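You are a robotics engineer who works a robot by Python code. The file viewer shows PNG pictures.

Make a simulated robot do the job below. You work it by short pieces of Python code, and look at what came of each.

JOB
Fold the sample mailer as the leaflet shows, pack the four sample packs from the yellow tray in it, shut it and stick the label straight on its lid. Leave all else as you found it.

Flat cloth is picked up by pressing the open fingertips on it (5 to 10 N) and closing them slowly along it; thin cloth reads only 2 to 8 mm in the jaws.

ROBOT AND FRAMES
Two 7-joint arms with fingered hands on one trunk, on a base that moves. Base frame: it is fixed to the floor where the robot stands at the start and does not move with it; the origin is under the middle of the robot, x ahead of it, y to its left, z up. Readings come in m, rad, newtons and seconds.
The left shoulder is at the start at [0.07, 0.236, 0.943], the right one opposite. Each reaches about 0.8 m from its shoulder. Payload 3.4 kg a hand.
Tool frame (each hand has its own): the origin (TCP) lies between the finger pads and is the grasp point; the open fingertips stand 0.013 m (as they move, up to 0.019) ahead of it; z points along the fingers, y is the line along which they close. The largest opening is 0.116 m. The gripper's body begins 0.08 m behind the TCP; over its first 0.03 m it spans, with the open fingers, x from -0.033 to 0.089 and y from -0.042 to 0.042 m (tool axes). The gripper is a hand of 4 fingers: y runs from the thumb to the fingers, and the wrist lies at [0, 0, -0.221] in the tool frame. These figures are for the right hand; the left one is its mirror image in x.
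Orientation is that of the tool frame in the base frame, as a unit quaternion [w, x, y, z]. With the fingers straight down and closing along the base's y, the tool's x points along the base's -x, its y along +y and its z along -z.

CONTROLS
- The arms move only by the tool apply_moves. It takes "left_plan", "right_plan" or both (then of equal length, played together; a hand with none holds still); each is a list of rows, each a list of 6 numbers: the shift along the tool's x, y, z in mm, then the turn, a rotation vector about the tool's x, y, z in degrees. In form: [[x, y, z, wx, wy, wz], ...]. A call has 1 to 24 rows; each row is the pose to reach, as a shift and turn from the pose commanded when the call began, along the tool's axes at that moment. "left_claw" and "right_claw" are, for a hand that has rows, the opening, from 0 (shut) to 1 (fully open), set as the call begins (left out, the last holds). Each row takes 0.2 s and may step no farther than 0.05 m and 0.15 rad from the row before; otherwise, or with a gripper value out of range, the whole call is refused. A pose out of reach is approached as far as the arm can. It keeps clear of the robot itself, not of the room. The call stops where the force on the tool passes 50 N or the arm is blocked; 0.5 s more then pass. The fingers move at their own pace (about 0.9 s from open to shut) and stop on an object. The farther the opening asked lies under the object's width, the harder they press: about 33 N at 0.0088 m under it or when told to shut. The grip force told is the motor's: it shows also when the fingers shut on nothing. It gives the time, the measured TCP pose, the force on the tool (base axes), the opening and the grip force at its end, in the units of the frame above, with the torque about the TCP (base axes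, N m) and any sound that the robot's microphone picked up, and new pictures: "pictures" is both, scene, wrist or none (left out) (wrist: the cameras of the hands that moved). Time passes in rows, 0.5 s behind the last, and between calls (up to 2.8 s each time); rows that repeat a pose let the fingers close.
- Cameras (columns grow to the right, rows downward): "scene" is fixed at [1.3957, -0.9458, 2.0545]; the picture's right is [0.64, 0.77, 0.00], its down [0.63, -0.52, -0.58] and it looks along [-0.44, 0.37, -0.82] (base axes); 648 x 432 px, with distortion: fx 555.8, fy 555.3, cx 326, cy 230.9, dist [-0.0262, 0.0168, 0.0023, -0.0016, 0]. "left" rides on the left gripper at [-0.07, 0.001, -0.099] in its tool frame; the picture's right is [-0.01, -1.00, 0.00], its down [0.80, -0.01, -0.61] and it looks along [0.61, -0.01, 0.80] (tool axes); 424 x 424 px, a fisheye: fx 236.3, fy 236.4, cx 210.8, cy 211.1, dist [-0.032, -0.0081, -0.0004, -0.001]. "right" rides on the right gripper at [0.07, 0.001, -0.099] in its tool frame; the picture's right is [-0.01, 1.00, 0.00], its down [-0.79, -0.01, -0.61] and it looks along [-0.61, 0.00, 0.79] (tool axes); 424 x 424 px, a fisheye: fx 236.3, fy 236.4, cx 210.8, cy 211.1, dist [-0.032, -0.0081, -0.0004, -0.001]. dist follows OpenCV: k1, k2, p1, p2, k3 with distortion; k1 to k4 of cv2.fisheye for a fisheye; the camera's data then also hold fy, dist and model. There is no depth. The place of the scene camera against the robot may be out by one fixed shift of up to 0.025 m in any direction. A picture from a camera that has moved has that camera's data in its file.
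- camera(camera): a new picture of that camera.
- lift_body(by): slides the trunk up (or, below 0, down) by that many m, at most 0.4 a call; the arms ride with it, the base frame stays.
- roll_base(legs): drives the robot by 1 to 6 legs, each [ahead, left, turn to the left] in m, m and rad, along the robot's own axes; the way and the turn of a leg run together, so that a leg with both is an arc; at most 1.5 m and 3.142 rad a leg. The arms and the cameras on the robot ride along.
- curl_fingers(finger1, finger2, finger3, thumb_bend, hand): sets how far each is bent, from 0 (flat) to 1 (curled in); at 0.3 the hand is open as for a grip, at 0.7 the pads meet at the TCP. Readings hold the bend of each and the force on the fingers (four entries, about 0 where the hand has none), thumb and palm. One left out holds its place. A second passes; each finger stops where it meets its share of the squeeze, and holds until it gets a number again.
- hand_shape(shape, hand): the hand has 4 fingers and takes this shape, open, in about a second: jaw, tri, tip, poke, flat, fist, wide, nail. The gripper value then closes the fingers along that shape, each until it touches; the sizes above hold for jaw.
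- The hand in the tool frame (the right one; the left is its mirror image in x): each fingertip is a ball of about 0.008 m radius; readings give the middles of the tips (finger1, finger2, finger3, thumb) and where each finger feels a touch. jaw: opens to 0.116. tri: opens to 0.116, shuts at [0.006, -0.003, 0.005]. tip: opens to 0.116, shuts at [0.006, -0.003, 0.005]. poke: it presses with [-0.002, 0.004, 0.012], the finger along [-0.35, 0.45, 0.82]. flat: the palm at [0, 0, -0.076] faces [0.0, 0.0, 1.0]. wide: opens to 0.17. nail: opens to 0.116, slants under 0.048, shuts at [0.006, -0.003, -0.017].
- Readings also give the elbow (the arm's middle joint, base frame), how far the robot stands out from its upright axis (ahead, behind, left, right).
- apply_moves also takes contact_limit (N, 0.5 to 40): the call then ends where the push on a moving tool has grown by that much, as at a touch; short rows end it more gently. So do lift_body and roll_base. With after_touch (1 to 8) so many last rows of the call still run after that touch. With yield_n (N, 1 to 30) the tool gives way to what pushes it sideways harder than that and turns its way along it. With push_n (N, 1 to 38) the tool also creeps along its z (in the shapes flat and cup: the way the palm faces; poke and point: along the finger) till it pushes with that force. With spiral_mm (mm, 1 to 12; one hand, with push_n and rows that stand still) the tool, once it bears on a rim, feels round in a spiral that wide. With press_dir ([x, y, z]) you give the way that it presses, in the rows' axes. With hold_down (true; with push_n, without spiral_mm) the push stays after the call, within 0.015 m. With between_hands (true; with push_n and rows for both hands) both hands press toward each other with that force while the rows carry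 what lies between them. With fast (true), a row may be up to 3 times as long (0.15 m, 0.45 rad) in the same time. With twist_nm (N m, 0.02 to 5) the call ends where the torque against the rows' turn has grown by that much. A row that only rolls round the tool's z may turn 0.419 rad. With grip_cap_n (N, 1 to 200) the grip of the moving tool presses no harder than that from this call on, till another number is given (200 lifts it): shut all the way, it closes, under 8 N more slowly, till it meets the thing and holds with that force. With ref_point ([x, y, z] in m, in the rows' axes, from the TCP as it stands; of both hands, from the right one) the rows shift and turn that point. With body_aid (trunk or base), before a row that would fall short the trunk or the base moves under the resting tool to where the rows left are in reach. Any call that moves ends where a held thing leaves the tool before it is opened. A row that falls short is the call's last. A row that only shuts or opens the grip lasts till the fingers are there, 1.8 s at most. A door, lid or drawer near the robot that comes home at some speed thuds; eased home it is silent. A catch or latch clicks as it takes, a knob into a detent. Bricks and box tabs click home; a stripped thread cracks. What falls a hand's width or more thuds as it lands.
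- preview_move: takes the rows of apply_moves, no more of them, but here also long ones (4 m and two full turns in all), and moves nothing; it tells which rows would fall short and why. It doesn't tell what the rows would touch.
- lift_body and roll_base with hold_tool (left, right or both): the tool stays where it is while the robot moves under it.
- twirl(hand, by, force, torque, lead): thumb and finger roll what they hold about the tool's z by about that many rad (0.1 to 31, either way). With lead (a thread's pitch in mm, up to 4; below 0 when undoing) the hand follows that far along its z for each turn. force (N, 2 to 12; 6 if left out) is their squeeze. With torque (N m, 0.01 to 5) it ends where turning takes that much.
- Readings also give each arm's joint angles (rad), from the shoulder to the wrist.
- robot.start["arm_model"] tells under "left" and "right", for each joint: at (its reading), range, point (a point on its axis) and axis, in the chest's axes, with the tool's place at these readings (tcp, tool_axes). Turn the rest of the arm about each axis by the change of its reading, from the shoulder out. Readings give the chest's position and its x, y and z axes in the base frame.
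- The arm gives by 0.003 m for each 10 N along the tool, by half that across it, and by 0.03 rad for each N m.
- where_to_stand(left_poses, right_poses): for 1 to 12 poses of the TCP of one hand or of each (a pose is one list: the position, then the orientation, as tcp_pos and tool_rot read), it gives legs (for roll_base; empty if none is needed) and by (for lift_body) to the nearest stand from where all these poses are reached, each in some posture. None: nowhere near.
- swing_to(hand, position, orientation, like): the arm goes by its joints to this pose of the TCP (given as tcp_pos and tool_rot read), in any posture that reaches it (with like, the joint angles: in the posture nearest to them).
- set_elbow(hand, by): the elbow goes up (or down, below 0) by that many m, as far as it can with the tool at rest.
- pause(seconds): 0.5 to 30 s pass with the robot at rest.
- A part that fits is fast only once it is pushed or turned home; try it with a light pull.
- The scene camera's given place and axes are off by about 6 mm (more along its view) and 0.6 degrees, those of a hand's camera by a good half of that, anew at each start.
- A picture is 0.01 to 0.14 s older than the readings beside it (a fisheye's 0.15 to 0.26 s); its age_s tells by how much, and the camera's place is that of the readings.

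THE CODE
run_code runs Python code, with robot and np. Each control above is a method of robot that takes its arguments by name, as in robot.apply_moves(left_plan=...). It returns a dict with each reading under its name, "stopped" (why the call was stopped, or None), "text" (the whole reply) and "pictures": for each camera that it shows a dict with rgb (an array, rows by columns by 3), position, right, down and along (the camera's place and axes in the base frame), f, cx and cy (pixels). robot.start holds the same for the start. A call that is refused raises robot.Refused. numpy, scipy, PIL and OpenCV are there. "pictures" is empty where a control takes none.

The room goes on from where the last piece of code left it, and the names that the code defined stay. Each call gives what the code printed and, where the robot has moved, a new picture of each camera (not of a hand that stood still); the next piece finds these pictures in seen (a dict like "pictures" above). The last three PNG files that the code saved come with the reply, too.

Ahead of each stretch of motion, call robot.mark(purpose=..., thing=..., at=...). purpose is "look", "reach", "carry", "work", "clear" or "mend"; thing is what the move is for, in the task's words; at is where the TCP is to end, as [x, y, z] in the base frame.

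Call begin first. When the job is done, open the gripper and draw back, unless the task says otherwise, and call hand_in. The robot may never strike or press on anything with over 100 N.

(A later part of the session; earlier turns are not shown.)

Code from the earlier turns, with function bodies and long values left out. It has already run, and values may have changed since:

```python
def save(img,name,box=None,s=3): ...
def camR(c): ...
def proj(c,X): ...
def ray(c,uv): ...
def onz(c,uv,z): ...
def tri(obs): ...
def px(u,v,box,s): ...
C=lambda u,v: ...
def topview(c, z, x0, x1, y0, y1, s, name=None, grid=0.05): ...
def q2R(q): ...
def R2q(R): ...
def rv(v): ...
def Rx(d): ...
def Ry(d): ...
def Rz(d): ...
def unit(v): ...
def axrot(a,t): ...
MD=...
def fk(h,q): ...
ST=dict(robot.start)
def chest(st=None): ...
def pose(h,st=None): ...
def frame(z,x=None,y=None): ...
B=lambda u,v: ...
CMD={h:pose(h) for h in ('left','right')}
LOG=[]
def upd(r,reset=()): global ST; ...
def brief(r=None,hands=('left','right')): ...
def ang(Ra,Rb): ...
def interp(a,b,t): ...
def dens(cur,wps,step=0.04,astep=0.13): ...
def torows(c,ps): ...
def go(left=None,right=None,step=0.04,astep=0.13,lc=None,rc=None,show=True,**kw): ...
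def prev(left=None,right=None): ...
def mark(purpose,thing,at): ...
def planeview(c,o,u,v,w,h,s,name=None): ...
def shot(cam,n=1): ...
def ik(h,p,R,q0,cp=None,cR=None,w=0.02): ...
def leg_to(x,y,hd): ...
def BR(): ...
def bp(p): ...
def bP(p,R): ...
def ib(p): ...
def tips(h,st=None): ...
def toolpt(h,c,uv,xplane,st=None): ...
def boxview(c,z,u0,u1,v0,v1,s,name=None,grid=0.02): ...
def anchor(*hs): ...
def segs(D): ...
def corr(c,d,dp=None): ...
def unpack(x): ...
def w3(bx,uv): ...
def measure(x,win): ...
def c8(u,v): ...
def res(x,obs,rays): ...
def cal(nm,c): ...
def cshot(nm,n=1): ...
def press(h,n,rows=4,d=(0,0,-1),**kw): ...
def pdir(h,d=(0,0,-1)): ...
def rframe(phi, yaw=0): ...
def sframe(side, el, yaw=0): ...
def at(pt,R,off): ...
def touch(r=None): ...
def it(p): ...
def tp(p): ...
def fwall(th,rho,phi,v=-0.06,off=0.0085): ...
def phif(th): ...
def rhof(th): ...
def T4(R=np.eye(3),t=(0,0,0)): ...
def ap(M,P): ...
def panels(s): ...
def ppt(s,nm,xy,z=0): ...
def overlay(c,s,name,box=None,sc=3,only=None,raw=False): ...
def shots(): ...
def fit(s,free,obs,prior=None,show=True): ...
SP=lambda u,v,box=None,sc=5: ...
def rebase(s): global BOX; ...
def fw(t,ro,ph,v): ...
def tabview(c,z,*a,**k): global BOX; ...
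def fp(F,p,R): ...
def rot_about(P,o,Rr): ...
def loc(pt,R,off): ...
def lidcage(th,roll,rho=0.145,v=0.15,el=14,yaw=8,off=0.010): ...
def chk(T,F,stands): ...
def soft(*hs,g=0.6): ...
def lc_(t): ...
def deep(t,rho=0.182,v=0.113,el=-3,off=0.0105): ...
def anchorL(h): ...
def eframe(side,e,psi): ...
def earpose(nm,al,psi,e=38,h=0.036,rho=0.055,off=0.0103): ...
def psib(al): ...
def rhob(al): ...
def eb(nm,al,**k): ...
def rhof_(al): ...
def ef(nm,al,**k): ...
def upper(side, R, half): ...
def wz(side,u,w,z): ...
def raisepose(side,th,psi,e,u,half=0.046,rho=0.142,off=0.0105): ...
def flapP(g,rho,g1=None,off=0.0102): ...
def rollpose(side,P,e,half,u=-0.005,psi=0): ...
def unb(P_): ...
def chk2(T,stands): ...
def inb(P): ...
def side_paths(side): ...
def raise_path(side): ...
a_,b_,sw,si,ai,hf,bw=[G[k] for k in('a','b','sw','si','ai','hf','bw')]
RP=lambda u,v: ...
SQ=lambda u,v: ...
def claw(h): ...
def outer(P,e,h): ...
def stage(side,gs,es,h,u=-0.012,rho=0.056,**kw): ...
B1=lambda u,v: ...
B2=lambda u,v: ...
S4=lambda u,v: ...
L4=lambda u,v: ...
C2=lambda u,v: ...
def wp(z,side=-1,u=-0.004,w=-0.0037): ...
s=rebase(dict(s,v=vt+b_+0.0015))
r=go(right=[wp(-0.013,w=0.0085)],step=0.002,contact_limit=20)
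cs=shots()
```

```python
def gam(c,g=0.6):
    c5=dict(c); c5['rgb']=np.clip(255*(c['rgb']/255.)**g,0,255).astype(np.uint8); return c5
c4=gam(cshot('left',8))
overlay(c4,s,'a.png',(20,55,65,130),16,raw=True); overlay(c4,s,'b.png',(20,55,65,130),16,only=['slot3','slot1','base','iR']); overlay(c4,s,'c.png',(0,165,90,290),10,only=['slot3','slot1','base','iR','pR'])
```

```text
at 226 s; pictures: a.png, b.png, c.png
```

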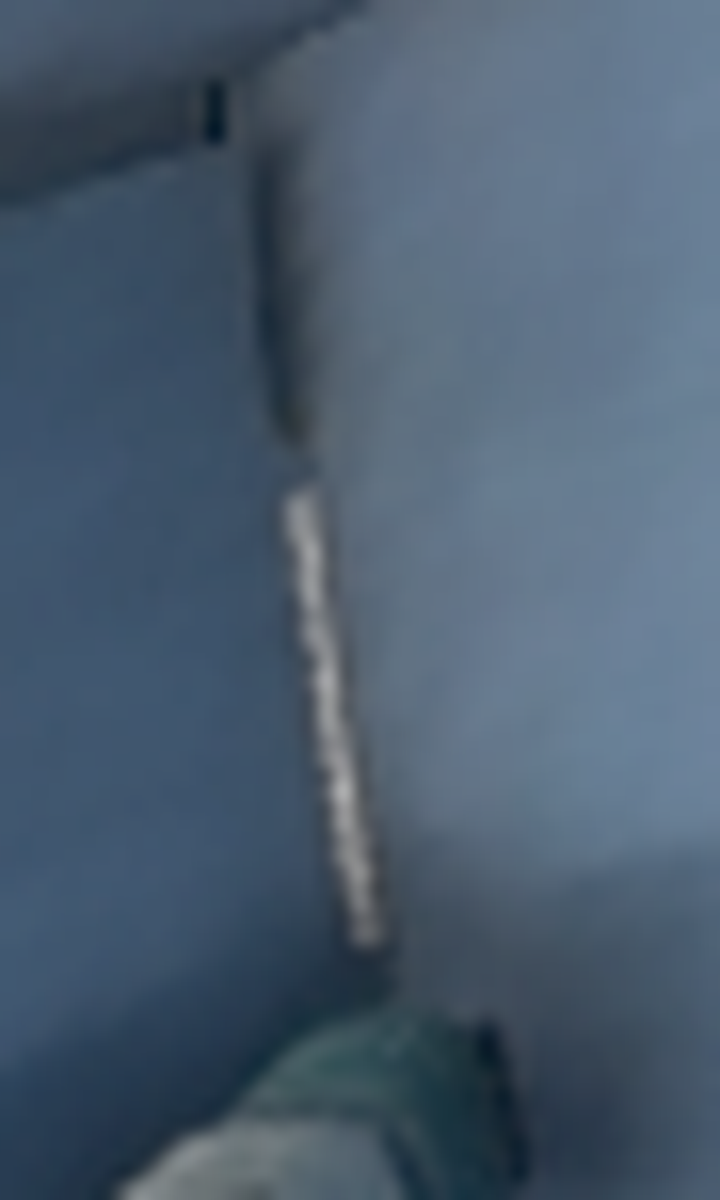

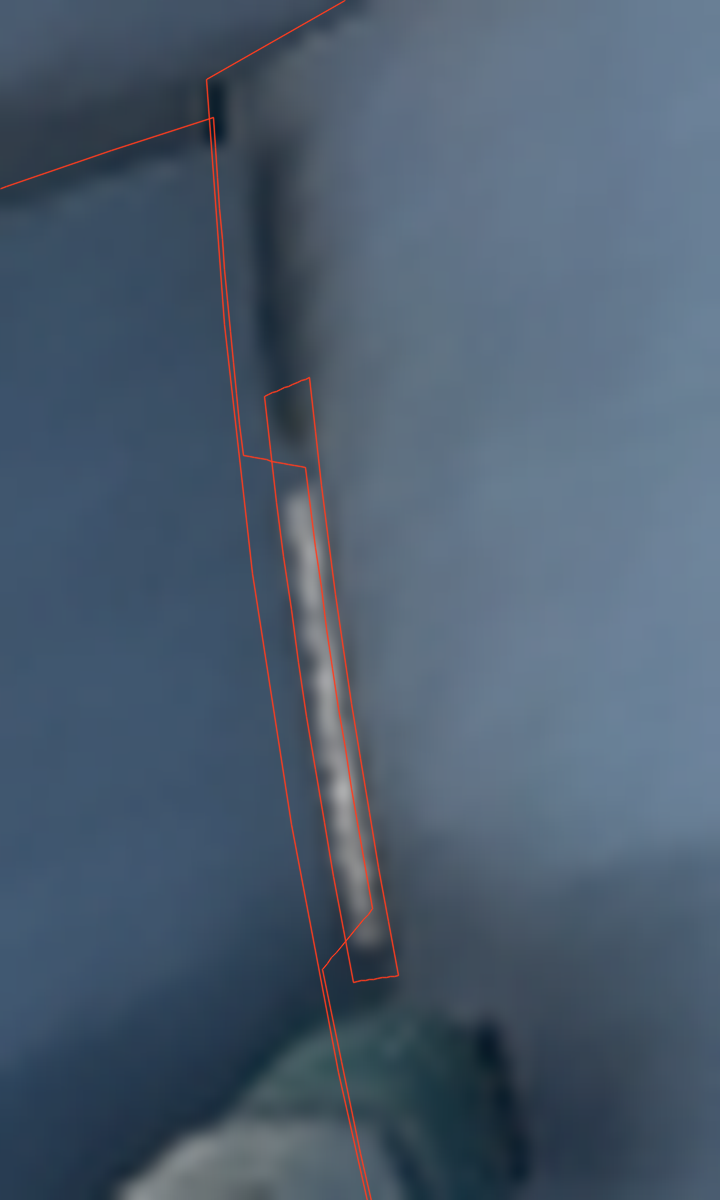

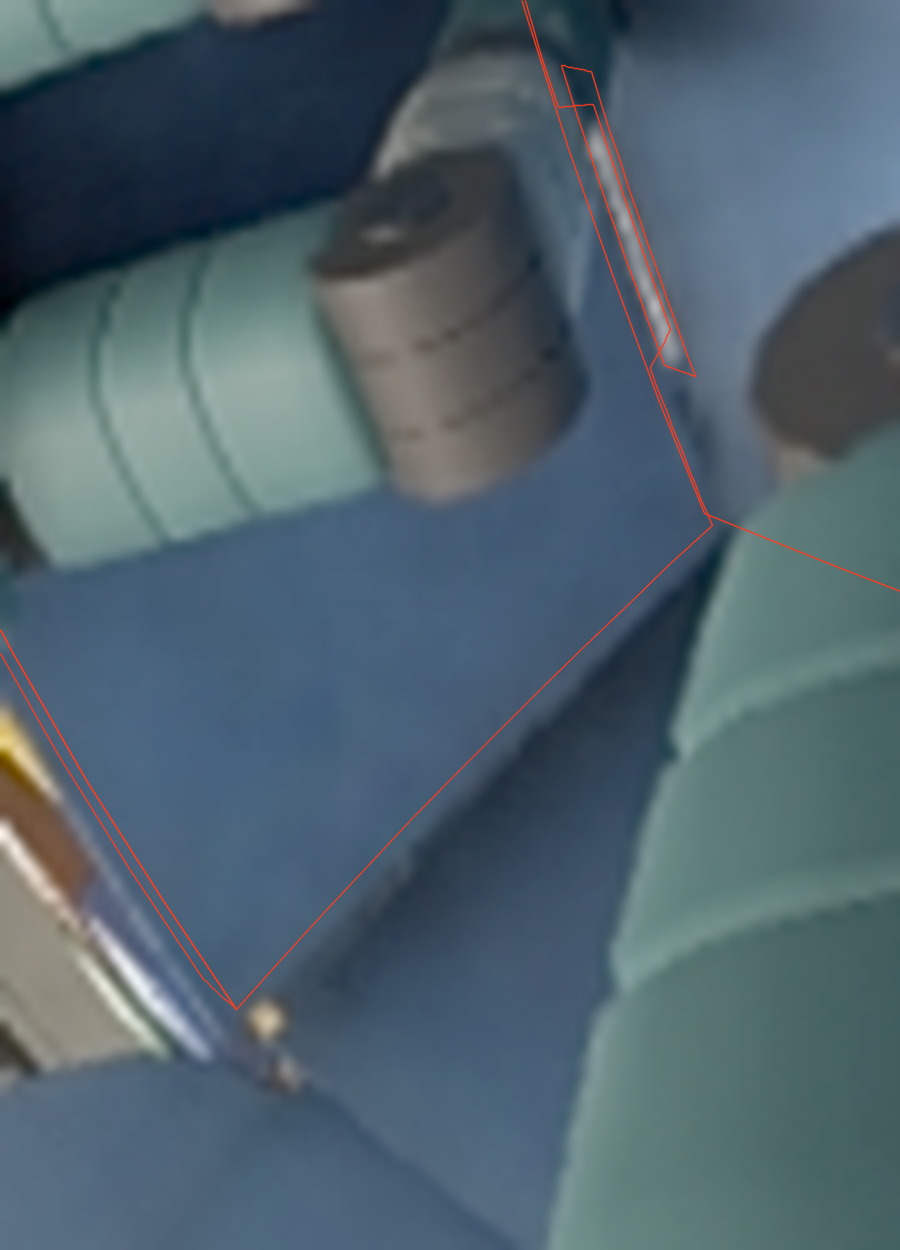

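```python
mark('mend','right inner flap (press its ridge down)',wp(0.07,w=0.005)[0])
r=go(right=[wp(0.010,w=0.002),wp(0.035,w=-0.010),wp(0.065,w=-0.011),wp(0.090,w=-0.008)],step=0.03)
r=go(right=[wp(0.090,w=0.005),wp(0.087,w=0.005)],rc=0.003/0.116,grip_cap_n=200); touch(r); print(ST['right_fingertips'],ib(pose('right')[0]))
cs=shots(); s.update(sR=88,pR=40,iR=101); overlay(cs['right'],s,'b.png',None,3); overlay(cs['left'],s,'a.png',None,2)
```

```text
t=227.4 stopped=None
  right [ 0.5838 -0.1137  0.8913] z [ 0.004  0.004 -1.   ] x [-0.999  0.036 -0.004] F [0.4, -0.5, 0.0] w 0.0358 g 0.0 ff [0.0, 0.0, 0.0, 0.0, 0.1, 0.0] err [ 1.   1.3 -0.2]
  > right joints allow a turn about the tool's z of: [3.665, -2.443]
t=228.4 stopped=None
  right [ 0.5825 -0.1261  0.8871] z [ 0.002  0.004 -1.   ] x [-0.999  0.036 -0.002] F [0.1, 0.0, 0.8] w 0.0124 g 0.1 ff [0.1, 0.0, 0.0, 0.1, 0.0, 0.0] err [ 0.2  1.9 -1.4]
  > right joints allow a turn about the tool's z of: [3.665, -2.443]
['left_touch: [-, -, [0.018, -0.0097, 0.014], [-0.0191, -0.0097, 0.0134]]']
[[0.02, 0.015, -0.0171], [-0.0183, 0.0153, -0.0177], [-0.0188, -0.0152, -0.0171], [0.0193, -0.0139, -0.0169]] [-0.0039 -0.1317  0.0856]
at 228 s; pictures: scene, right, b.png, a.png
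```

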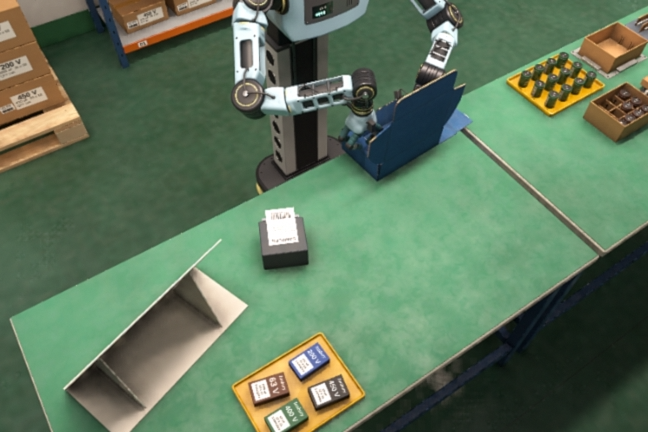

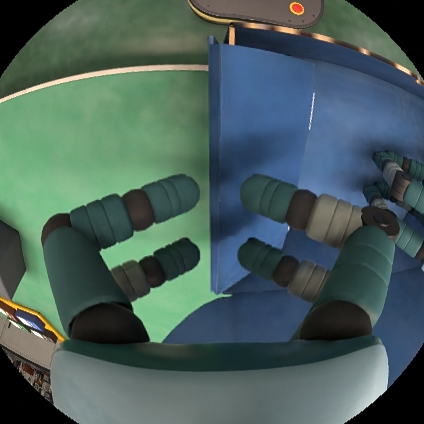

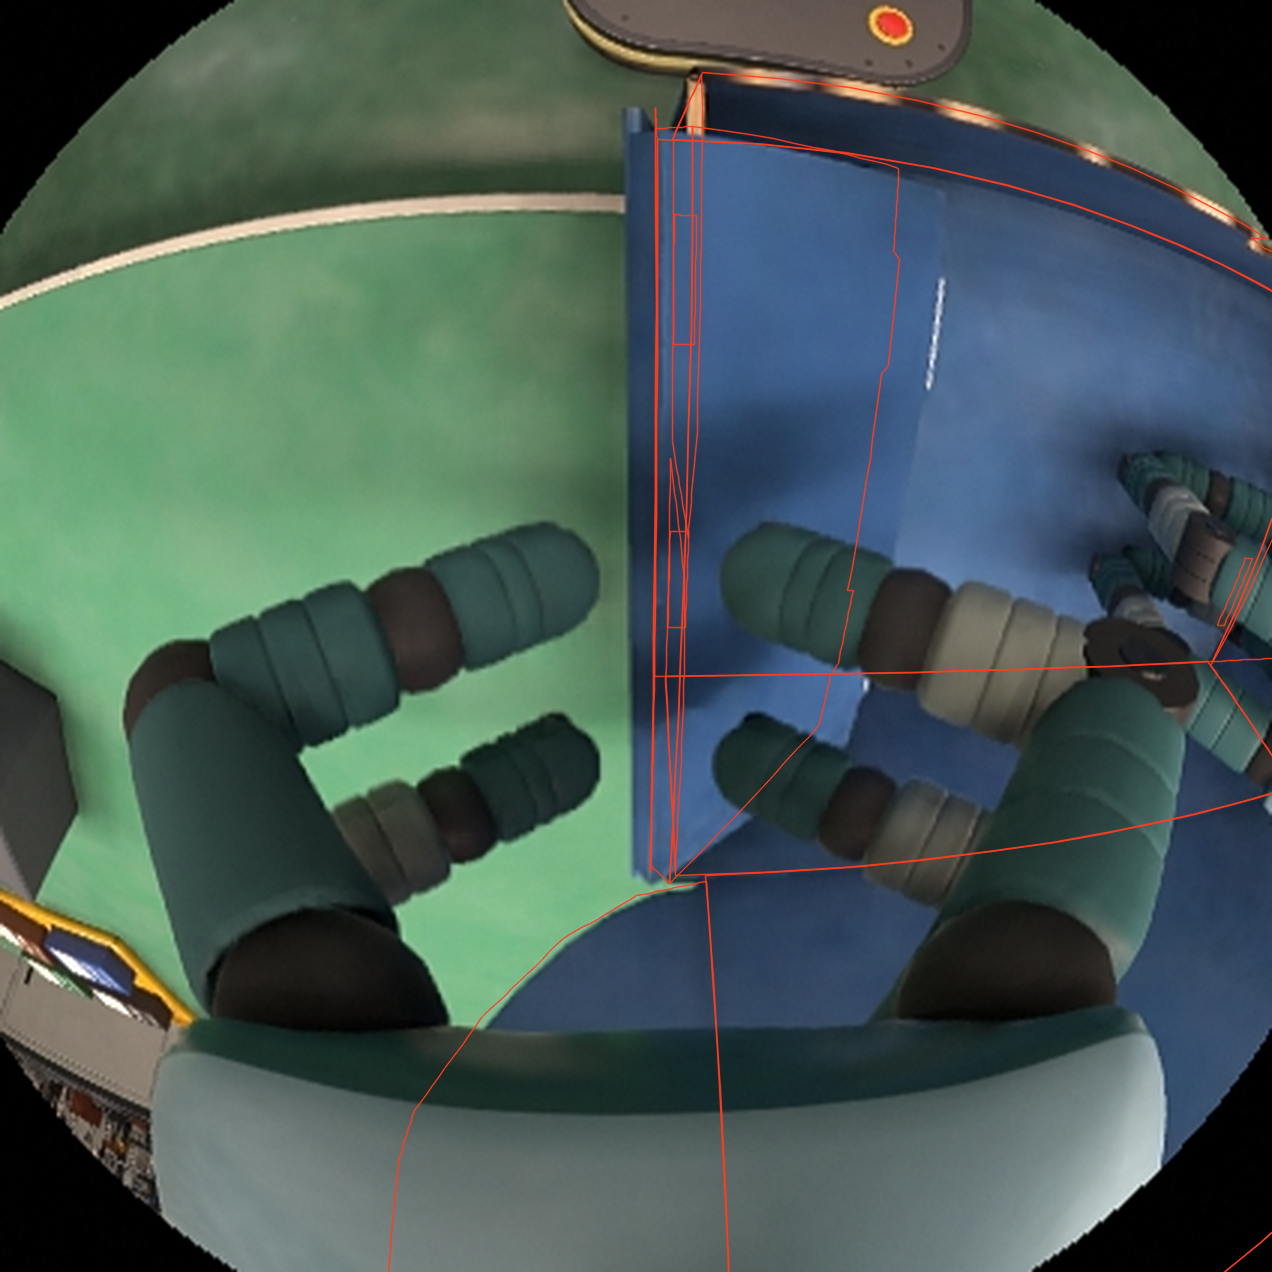

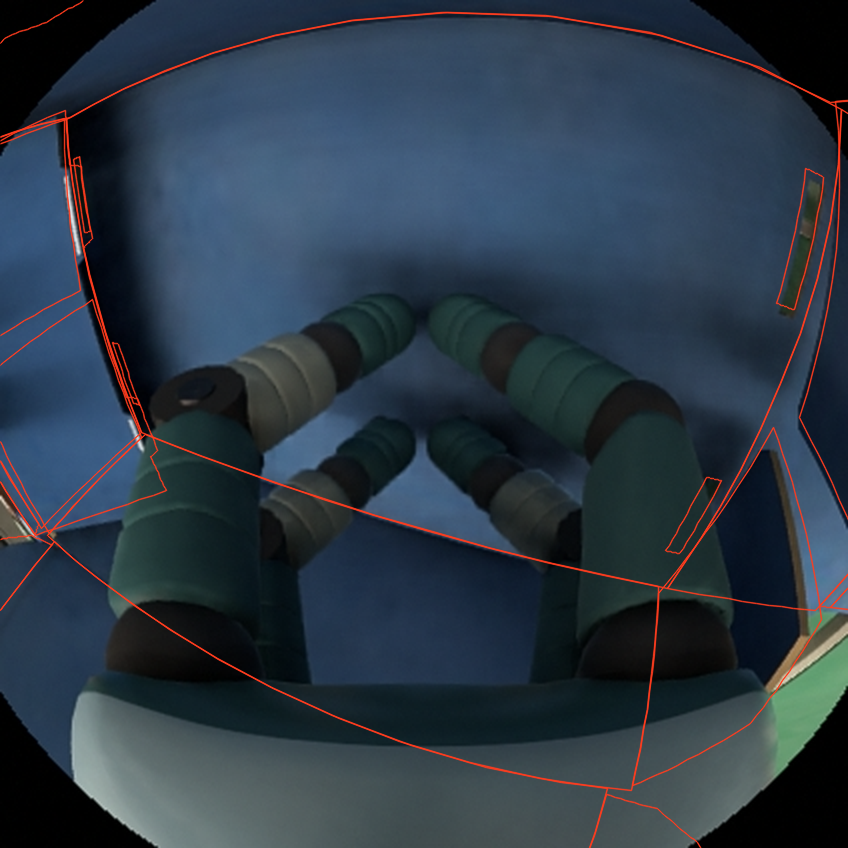

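```python
cr=cs['right']
obs=[(cr,'sR',(sw,-a_),C(634,110)),(cr,'pR',(0,-ai),C(633,131)),(cr,'sR',(sw,a_),C(637,872)),(cr,'iR',(si,-ai),C(945,190)),(cr,'f',(hf,bw),C(695,73)),(cs['left'],'iR',(si+.004,-0.058),C2(66,178))]
t=fit(s,['sR','iR','f','v'],obs)
M=panels(t)['iR'][0]; rg=ib(ap(M,[0,0,0])); print('ridge',rg, -rg[1]-b_)
w0=-rg[1]-b_+0.0115+0.0017
mark('work','right inner flap (press its ridge down)',wp(0.07,w=0.0055)[0])
r=go(right=[wp(0.083,w=w0)],step=0.006,show=False)
r=go(right=[wp(0.076,w=w0),wp(0.071,w=(w0+0.0055)/2),wp(0.066,w=0.0055),wp(0.056,w=0.0055)],step=0.003,contact_limit=30); touch(r); print(ST['right_fingertips'],ST['left_contact_force'],ib(pose('right')[0]))
cs=shots(); s.update(sR=90,pR=90,iR=90); overlay(cs['right'],s,'b.png',None,3); overlay(cs['left'],s,'a.png',None,2)
```

```text
{'sR': 86.6062, 'iR': 91.4884, 'f': 85.9986, 'v': -0.001}
res [-0.2 -1.1  0.2 -0.9  0.6 -0.1 -0.  -5.3 -0.   0.  -1.3 -3. ]
ridge [-0.     -0.1298  0.0864] 0.0011967961545190087
t=232.7 stopped=stopped in row 13 (right hand): the force on the tool changed by as much as was asked; the commanded pose now lies on the row's line, as far along as the tool got
  right [ 0.5845 -0.1267  0.8738] z [ 0.006  0.014 -1.   ] x [-0.999  0.032 -0.006] F [-1.7, -3.7, 16.0] w 0.0024 g 0.1 ff [7.9, 7.9, 0.1, 0.1, 0.0, 0.1] err [0. 0. 0.]
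  > right joints allow a turn about the tool's z of: [3.84, -2.443]
  > stopped in row 13 (right hand): the force on the tool changed by as much as was asked; the commanded pose now lies on the row's line, as far along as the tool got
['left_touch: [-, -, [0.0181, -0.0105, 0.0137], [-0.0192, -0.0101, 0.0142]]', 'right_touch: [[0.0218, 0.0078, -0.0076], [-0.0134, 0.0083, -0.0072], -, -]']
[[0.0183, 0.0112, -0.0159], [-0.0195, 0.0108, -0.0158], [-0.0188, -0.0095, -0.0176], [0.0189, -0.0096, -0.0171]] [3.2, 4.3, 24.4] [-0.0018 -0.1323  0.0723]
at 233 s; pictures: scene, right, b.png, a.png
```

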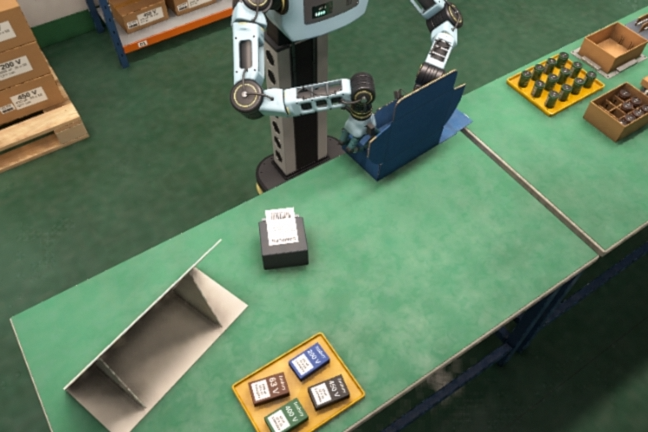

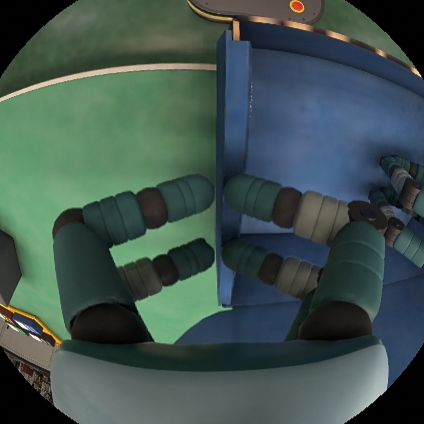

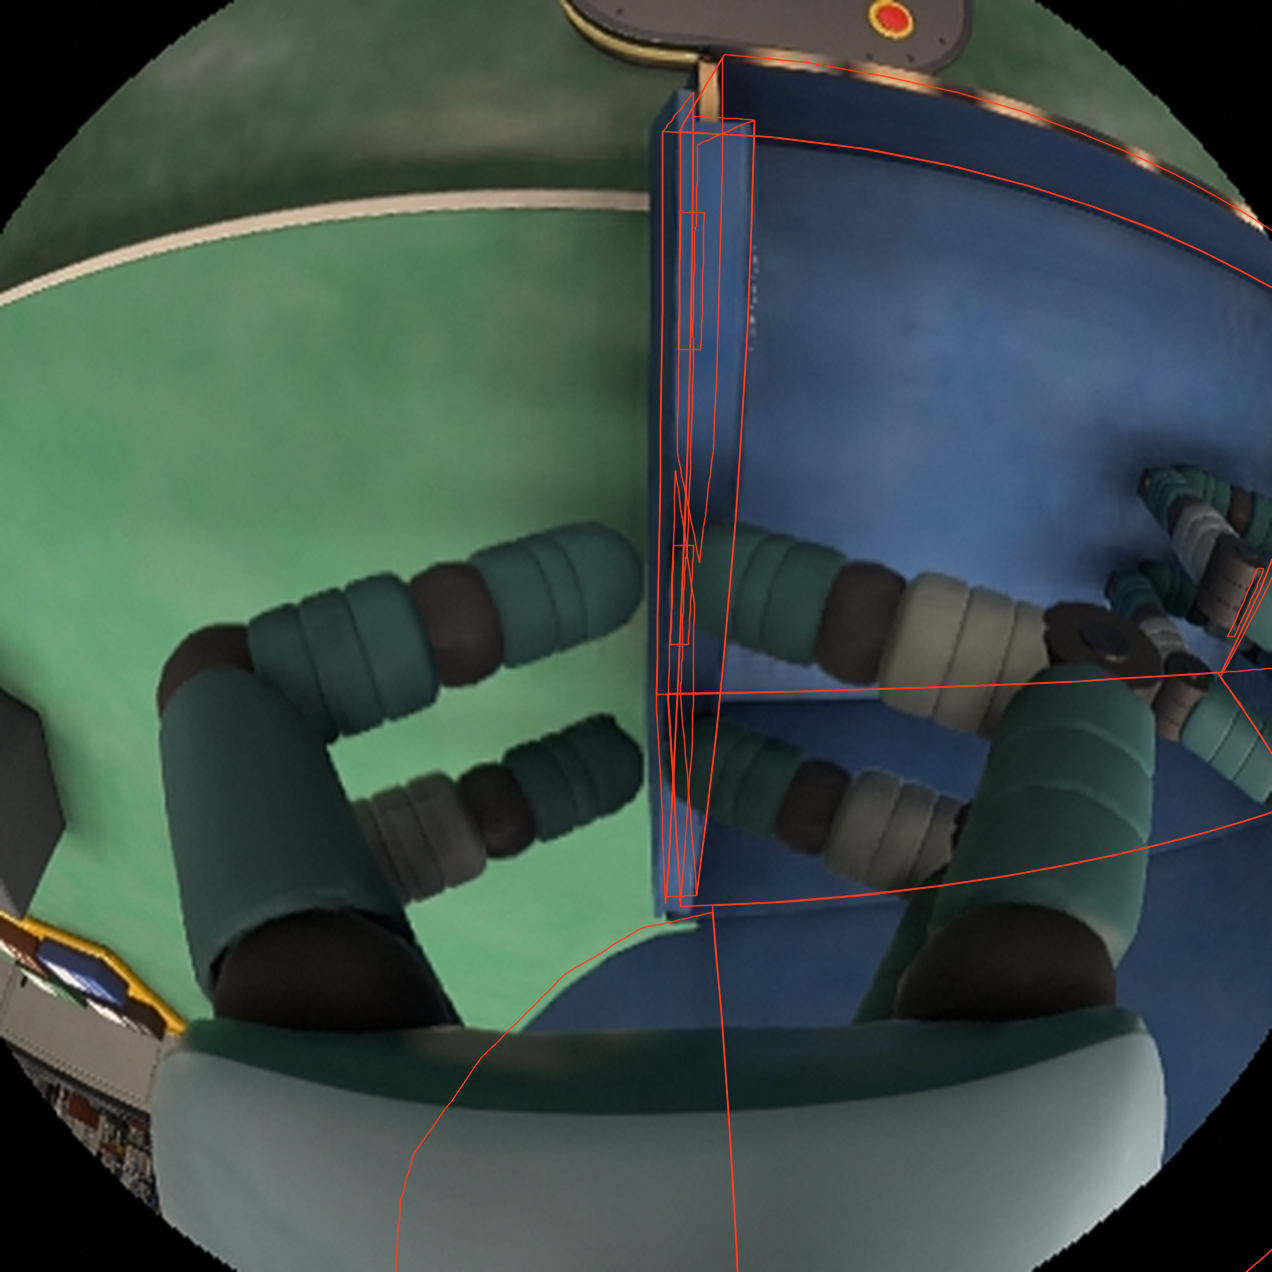

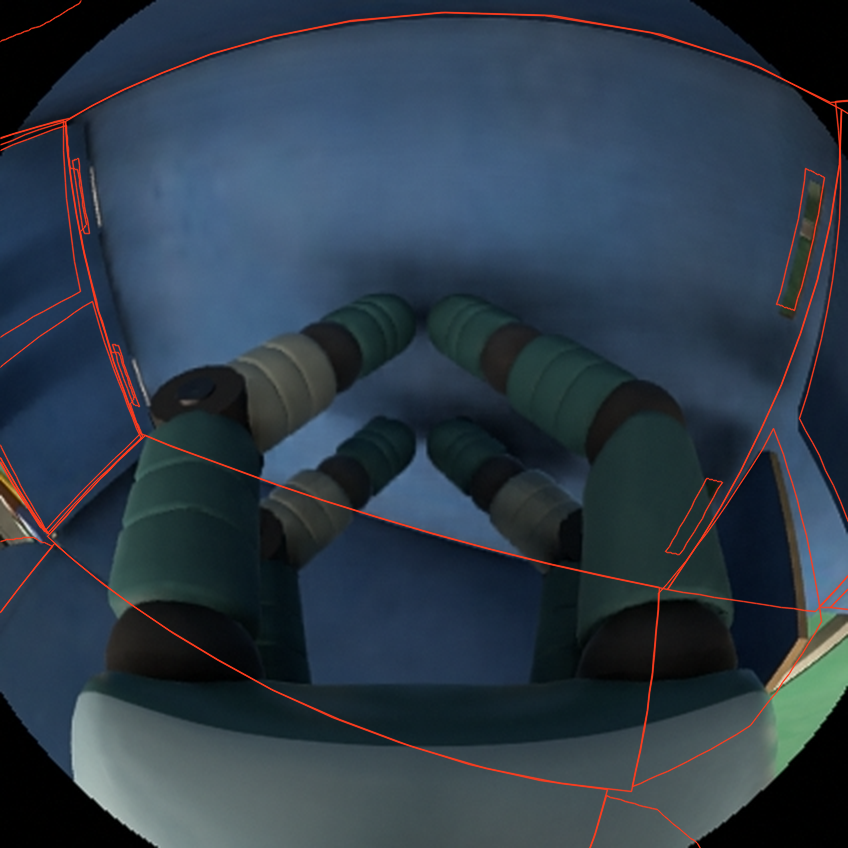

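```python
cr=cs['right']; p,R=pose('right')
def onx(c,uv,x0):
    o=R.T@(c['position']-p); d=R.T@ray(c,uv); return (o+d*(x0-o[0])/d[0]).round(4)
for nm,uv in dict(tip=(720,575),dip=(862,622),mid=(965,650),pip=(1102,655),midlow=(950,725),midtop=(950,575),base=(1030,975)).items(): print(nm,onx(cr,C(*uv),0.019))
print(MD['right']['rng'].round(2),ST['right_joint angles'])
anchorL('left'); anchorL('right')
for e in (86,90):
    q=ik('left',*bP([0,-0.018,0.006],eframe(1,min(e,89.9),0)),ST['left_joint angles']); print(e,q[0].round(2),q[1:4])
Rt=Rx(-5)@eframe(-1,89.9,0); print(Rt[:,2])
q=ik('right',*bP([0,-0.165,0.07],Rt),ST['right_joint angles']); print(q[0].round(2),q[1:4])
prev(left=[bP([0,0.015,0.03],eframe(1,86,0)),bP([0,-0.018,0.008],eframe(1,87,0))],right=[bP([0,-0.165,0.085],Rt),bP([0,-0.165,0.066],Rt)])
```

```text
tip [ 0.019   0.0078 -0.0219]
dip [ 0.019   0.0247 -0.0325]
mid [ 0.019   0.037  -0.0382]
pip [ 0.019   0.0586 -0.0398]
midlow [ 0.019   0.0302 -0.051 ]
midtop [ 0.019   0.0415 -0.0211]
base [ 0.019   0.029  -0.0811]
[[-1.15  2.97]
 [-0.4   2.57]
 [-2.57  2.57]
 [ 0.03  2.51]
 [-2.86  2.86]
 [-2.01  2.01]
 [-3.    3.  ]] [0.853, 0.581, -1.035, 1.827, 1.021, -1.772, -0.621]
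86 [ 1.12  0.28 -1.54  1.5   1.17 -1.38 -0.26] (np.float64(2.7883057002314558e-08), np.float64(1.2468244700531596e-07), np.float64(0.6285631247215919))
90 [ 1.17  0.23 -1.6   1.45  1.2  -1.41 -0.24] (np.float64(3.8720179713075957e-08), np.float64(1.6087183797611405e-07), np.float64(0.5995931008068374))
[ 0.     -0.0854 -0.9963]
[ 1.39  0.7  -1.68  1.8   1.34 -1.47 -0.51] (np.float64(2.54575534788171e-08), np.float64(1.3103847528685378e-07), np.float64(0.5416707573881272))
every row is in reach
left fingertips at the last pose, as now bent (base frame): [[0.571, -0.022, 0.802], [0.609, -0.023, 0.803], [0.609, -0.005, 0.801], [0.572, -0.004, 0.801]]
right fingertips at the last pose, as now bent (base frame): [[0.565, -0.148, 0.883], [0.603, -0.149, 0.883], [0.603, -0.169, 0.885], [0.564, -0.169, 0.886]]
at 233 s; pictures: scene
```

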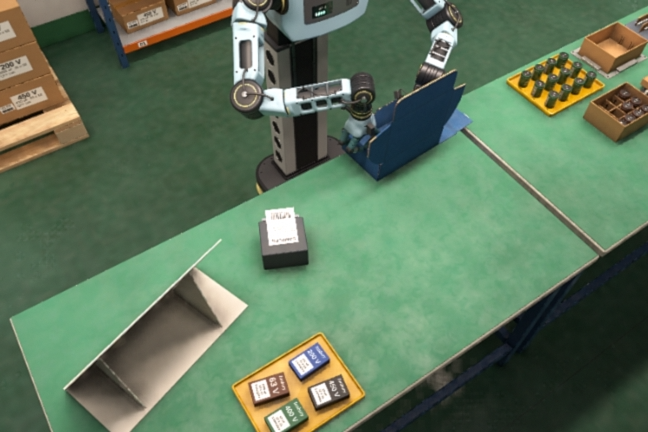

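```python
p,R=CMD['right']; c=np.array([0,0.011,-0.016])
Rn=BR()@Rx(15)@BR().T@R; print((BR().T@Rn)[:,2])
PR=(p+R@c-Rn@c,Rn); PRm=interp((p,R),PR,0.5); PRm=(p+R@c-PRm[1]@c,PRm[1])
Lw=[bP([0.008,0.03,0.03],eframe(1,77,0)),bP([0.0,0.012,0.036],eframe(1,84,0))]
mark('mend','right inner flap (push its foot to the slots)',bp([0,-0.021,0.012]))
r=go(left=Lw,right=[PRm,PR],astep=0.08); touch(r)
r=upd(robot.hand_shape(shape='wide',hand='left')); LOG.append(r); brief(r,['left','right']); print([ib(x).round(4) for x in tips('left')],ST['left_fingertips'])
cs=shots(); s.update(pR=80,iR=91); overlay(cs['right'],s,'b.png',None,2); overlay(cs['left'],s,'a.png',None,3)
```

```text
[ 0.0057  0.2724 -0.9622]
t=234.1 stopped=None
  left [0.5905 0.0149 0.835 ] z [-0.006 -0.112 -0.994] x [ 0.999 -0.034 -0.002] F [-0.2, -0.4, 0.2] w 0.0031 g 0.1 ff [0.0, 0.0, 0.1, 0.0, 0.0, 0.0] err [-1.  -2.5 -2.5]
  right [ 0.584  -0.1261  0.8724] z [ 0.014  0.262 -0.965] x [-0.999  0.035 -0.005] F [-3.0, -3.2, 16.9] w 0.0031 g 0.0 ff [7.9, 8.2, 0.0, 0.1, 0.0, 0.0] err [-1.2 -5.1  6. ]
  > left joints allow a turn about the tool's z of: [2.793, -3.665]
  > right joints allow a turn about the tool's z of: [4.014, -2.269]
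['right_touch: [[0.0196, 0.0074, -0.0085], [-0.0171, 0.0072, -0.009], -, -]']
t=235.0 stopped=None
  left [0.5912 0.0157 0.8363] z [-0.006 -0.112 -0.994] x [ 0.999 -0.034 -0.002] F [-0.5, -0.3, 0.1] w 0.1683 g 0.1 ff [0.1, 0.0, 0.1, 0.0, 0.0, 0.0] err [-0.3 -1.7 -1.2]
  right [ 0.5842 -0.1246  0.8723] z [ 0.016  0.265 -0.964] x [-0.999  0.035 -0.007] F [-2.8, -0.9, 16.4] w 0.0029 g 0.0 ff [10.1, 6.1, 0.0, 0.1, 0.0, 0.1] err [-1.  -3.6  5.9]
[array([-0.0188, -0.0792,  0.0563]), array([ 0.019 , -0.0795,  0.0574]), array([0.0189, 0.1032, 0.0364]), array([-0.0187,  0.1043,  0.0363])] [[-0.0188, 0.0913, -0.0113], [0.019, 0.0918, -0.0124], [0.0193, -0.0921, -0.012], [-0.0183, -0.0933, -0.012]]
at 235 s; pictures: scene, right, left, b.png, a.png
```

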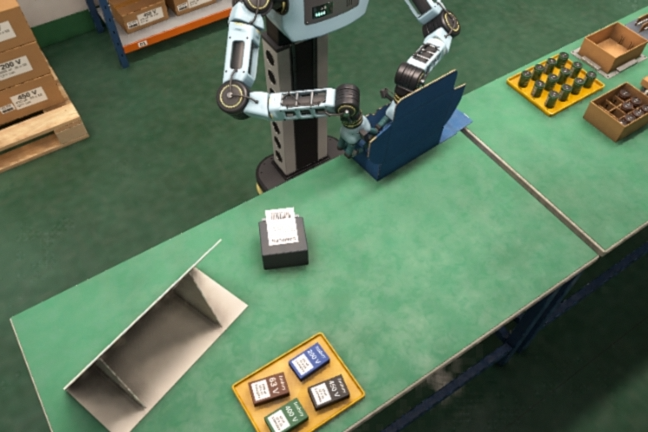

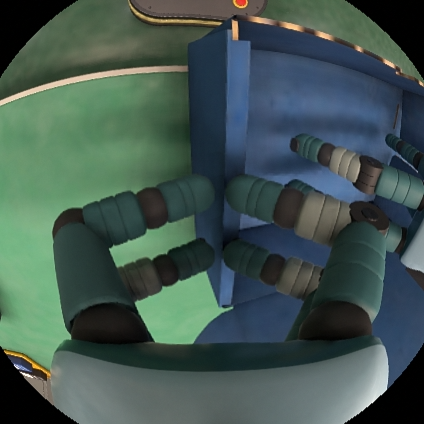

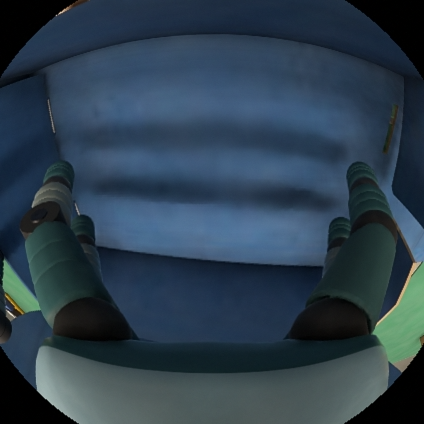

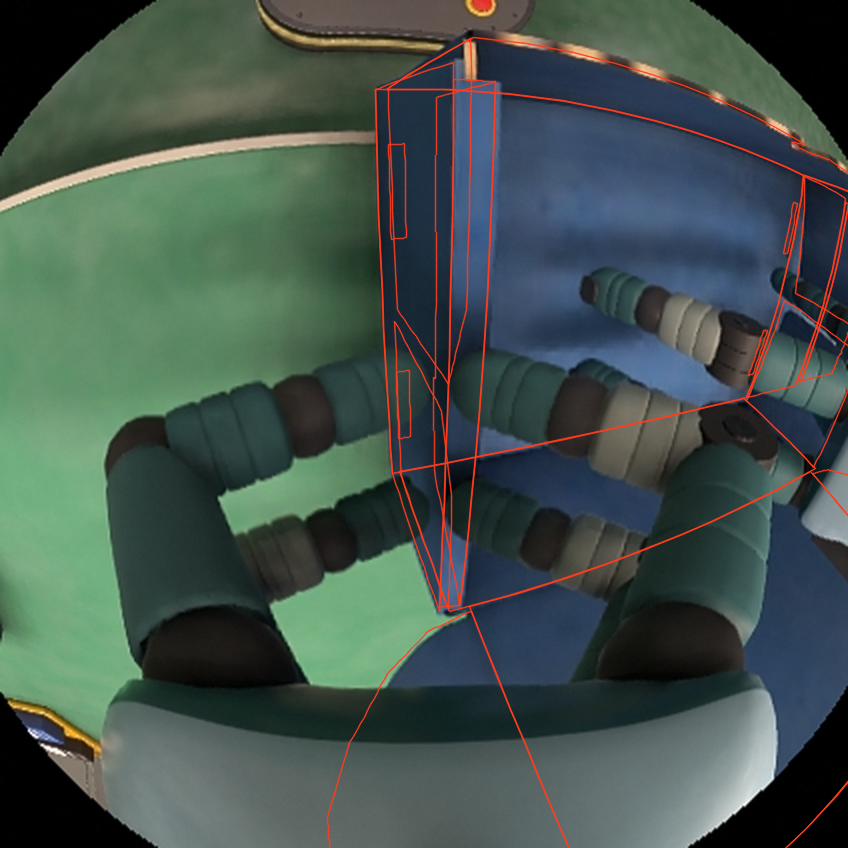

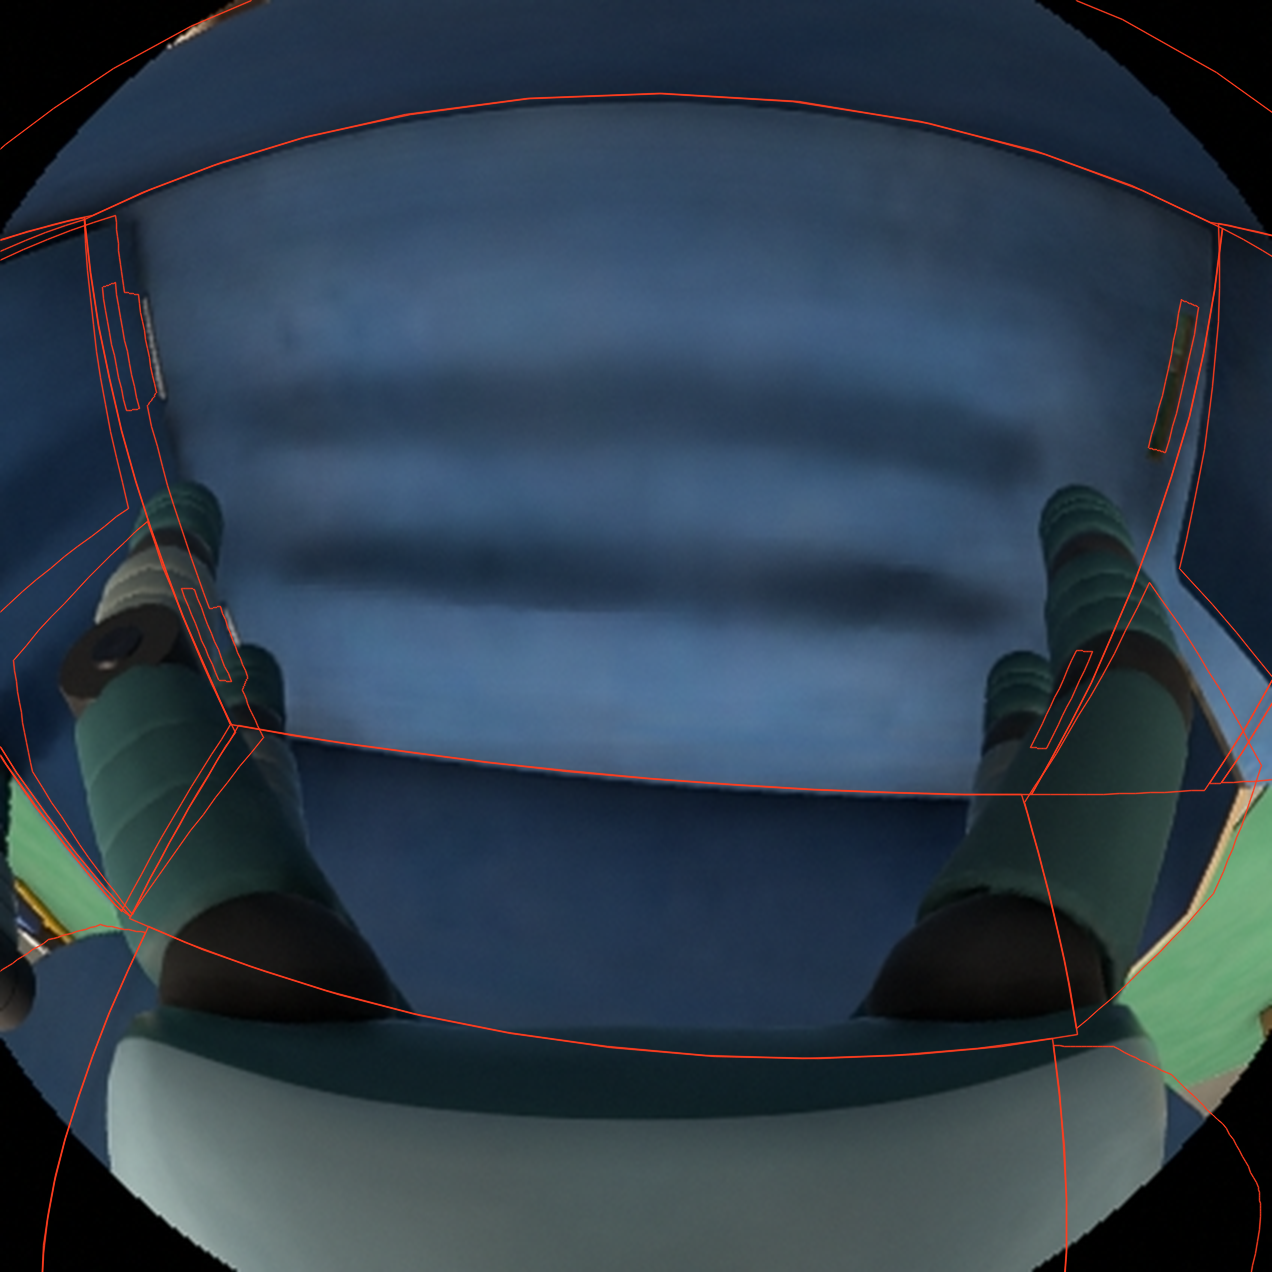

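```python
p,R=CMD['left']; d=lambda u,v,z: BR()@np.array([u,v,z])
mark('work','right inner flap (tabs into the slots)',p+d(0,-0.035,-0.02))
r=go(left=[(p+d(0,-0.018,-0.019),R)],step=0.014,show=False)
r=go(left=[(p+d(0,-0.036,-0.020),R)],step=0.003,contact_limit=14); brief(r,['right']); touch(r); print([ib(x).round(4) for x in tips('left')])
cs=shots(); s.update(pR=90,iR=90); overlay(cs['right'],s,'b.png',None,2); overlay(gam(cs['left']),s,'a.png',(0,50,140,300),5,raw=True)
```

```text
t=238.9 stopped=stopped in row 7 (left hand): the force on the tool changed by as much as was asked; the commanded pose now lies on the row's line, as far along as the tool got
  left [ 0.5911 -0.0113  0.8155] z [-0.006 -0.124 -0.992] x [ 0.999 -0.032 -0.002] F [1.6, 7.7, -0.4] w 0.1695 g 0.1 ff [3.8, 3.6, 0.1, 0.0, 0.0, 0.0] err [0. 0. 0.]
  > left joints allow a turn about the tool's z of: [2.793, -3.316]
  > stopped in row 7 (left hand): the force on the tool changed by as much as was asked; the commanded pose now lies on the row's line, as far along as the tool got
t=238.9 stopped=stopped in row 7 (left hand): the force on the tool changed by as much as was asked; the commanded pose now lies on the row's line, as far along as the tool got
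  right [ 0.5855 -0.1271  0.8738] z [ 0.012  0.263 -0.965] x [-0.999  0.035 -0.003] F [-1.1, -5.0, 7.2] w 0.0022 g 0.0 ff [4.4, 3.9, 0.0, 0.0, 0.0, 0.0] err [ 0.3 -6.1  7.4]
  > left joints allow a turn about the tool's z of: [2.793, -3.316]
  > stopped in row 7 (left hand): the force on the tool changed by as much as was asked; the commanded pose now lies on the row's line, as far along as the tool got
['left_touch: [[-0.0228, 0.1009, -0.0103], [0.0142, 0.1014, -0.0109], -, -]', 'right_touch: [[0.0197, 0.0069, -0.007], [-0.0186, 0.009, -0.0064], -, -]']
[array([-0.0178, -0.1059,  0.0374]), array([ 0.0209, -0.1068,  0.0381]), array([0.0194, 0.078 , 0.0166]), array([-0.017 ,  0.0796,  0.0162])]
at 239 s; pictures: scene, right, left, b.png, a.png
```

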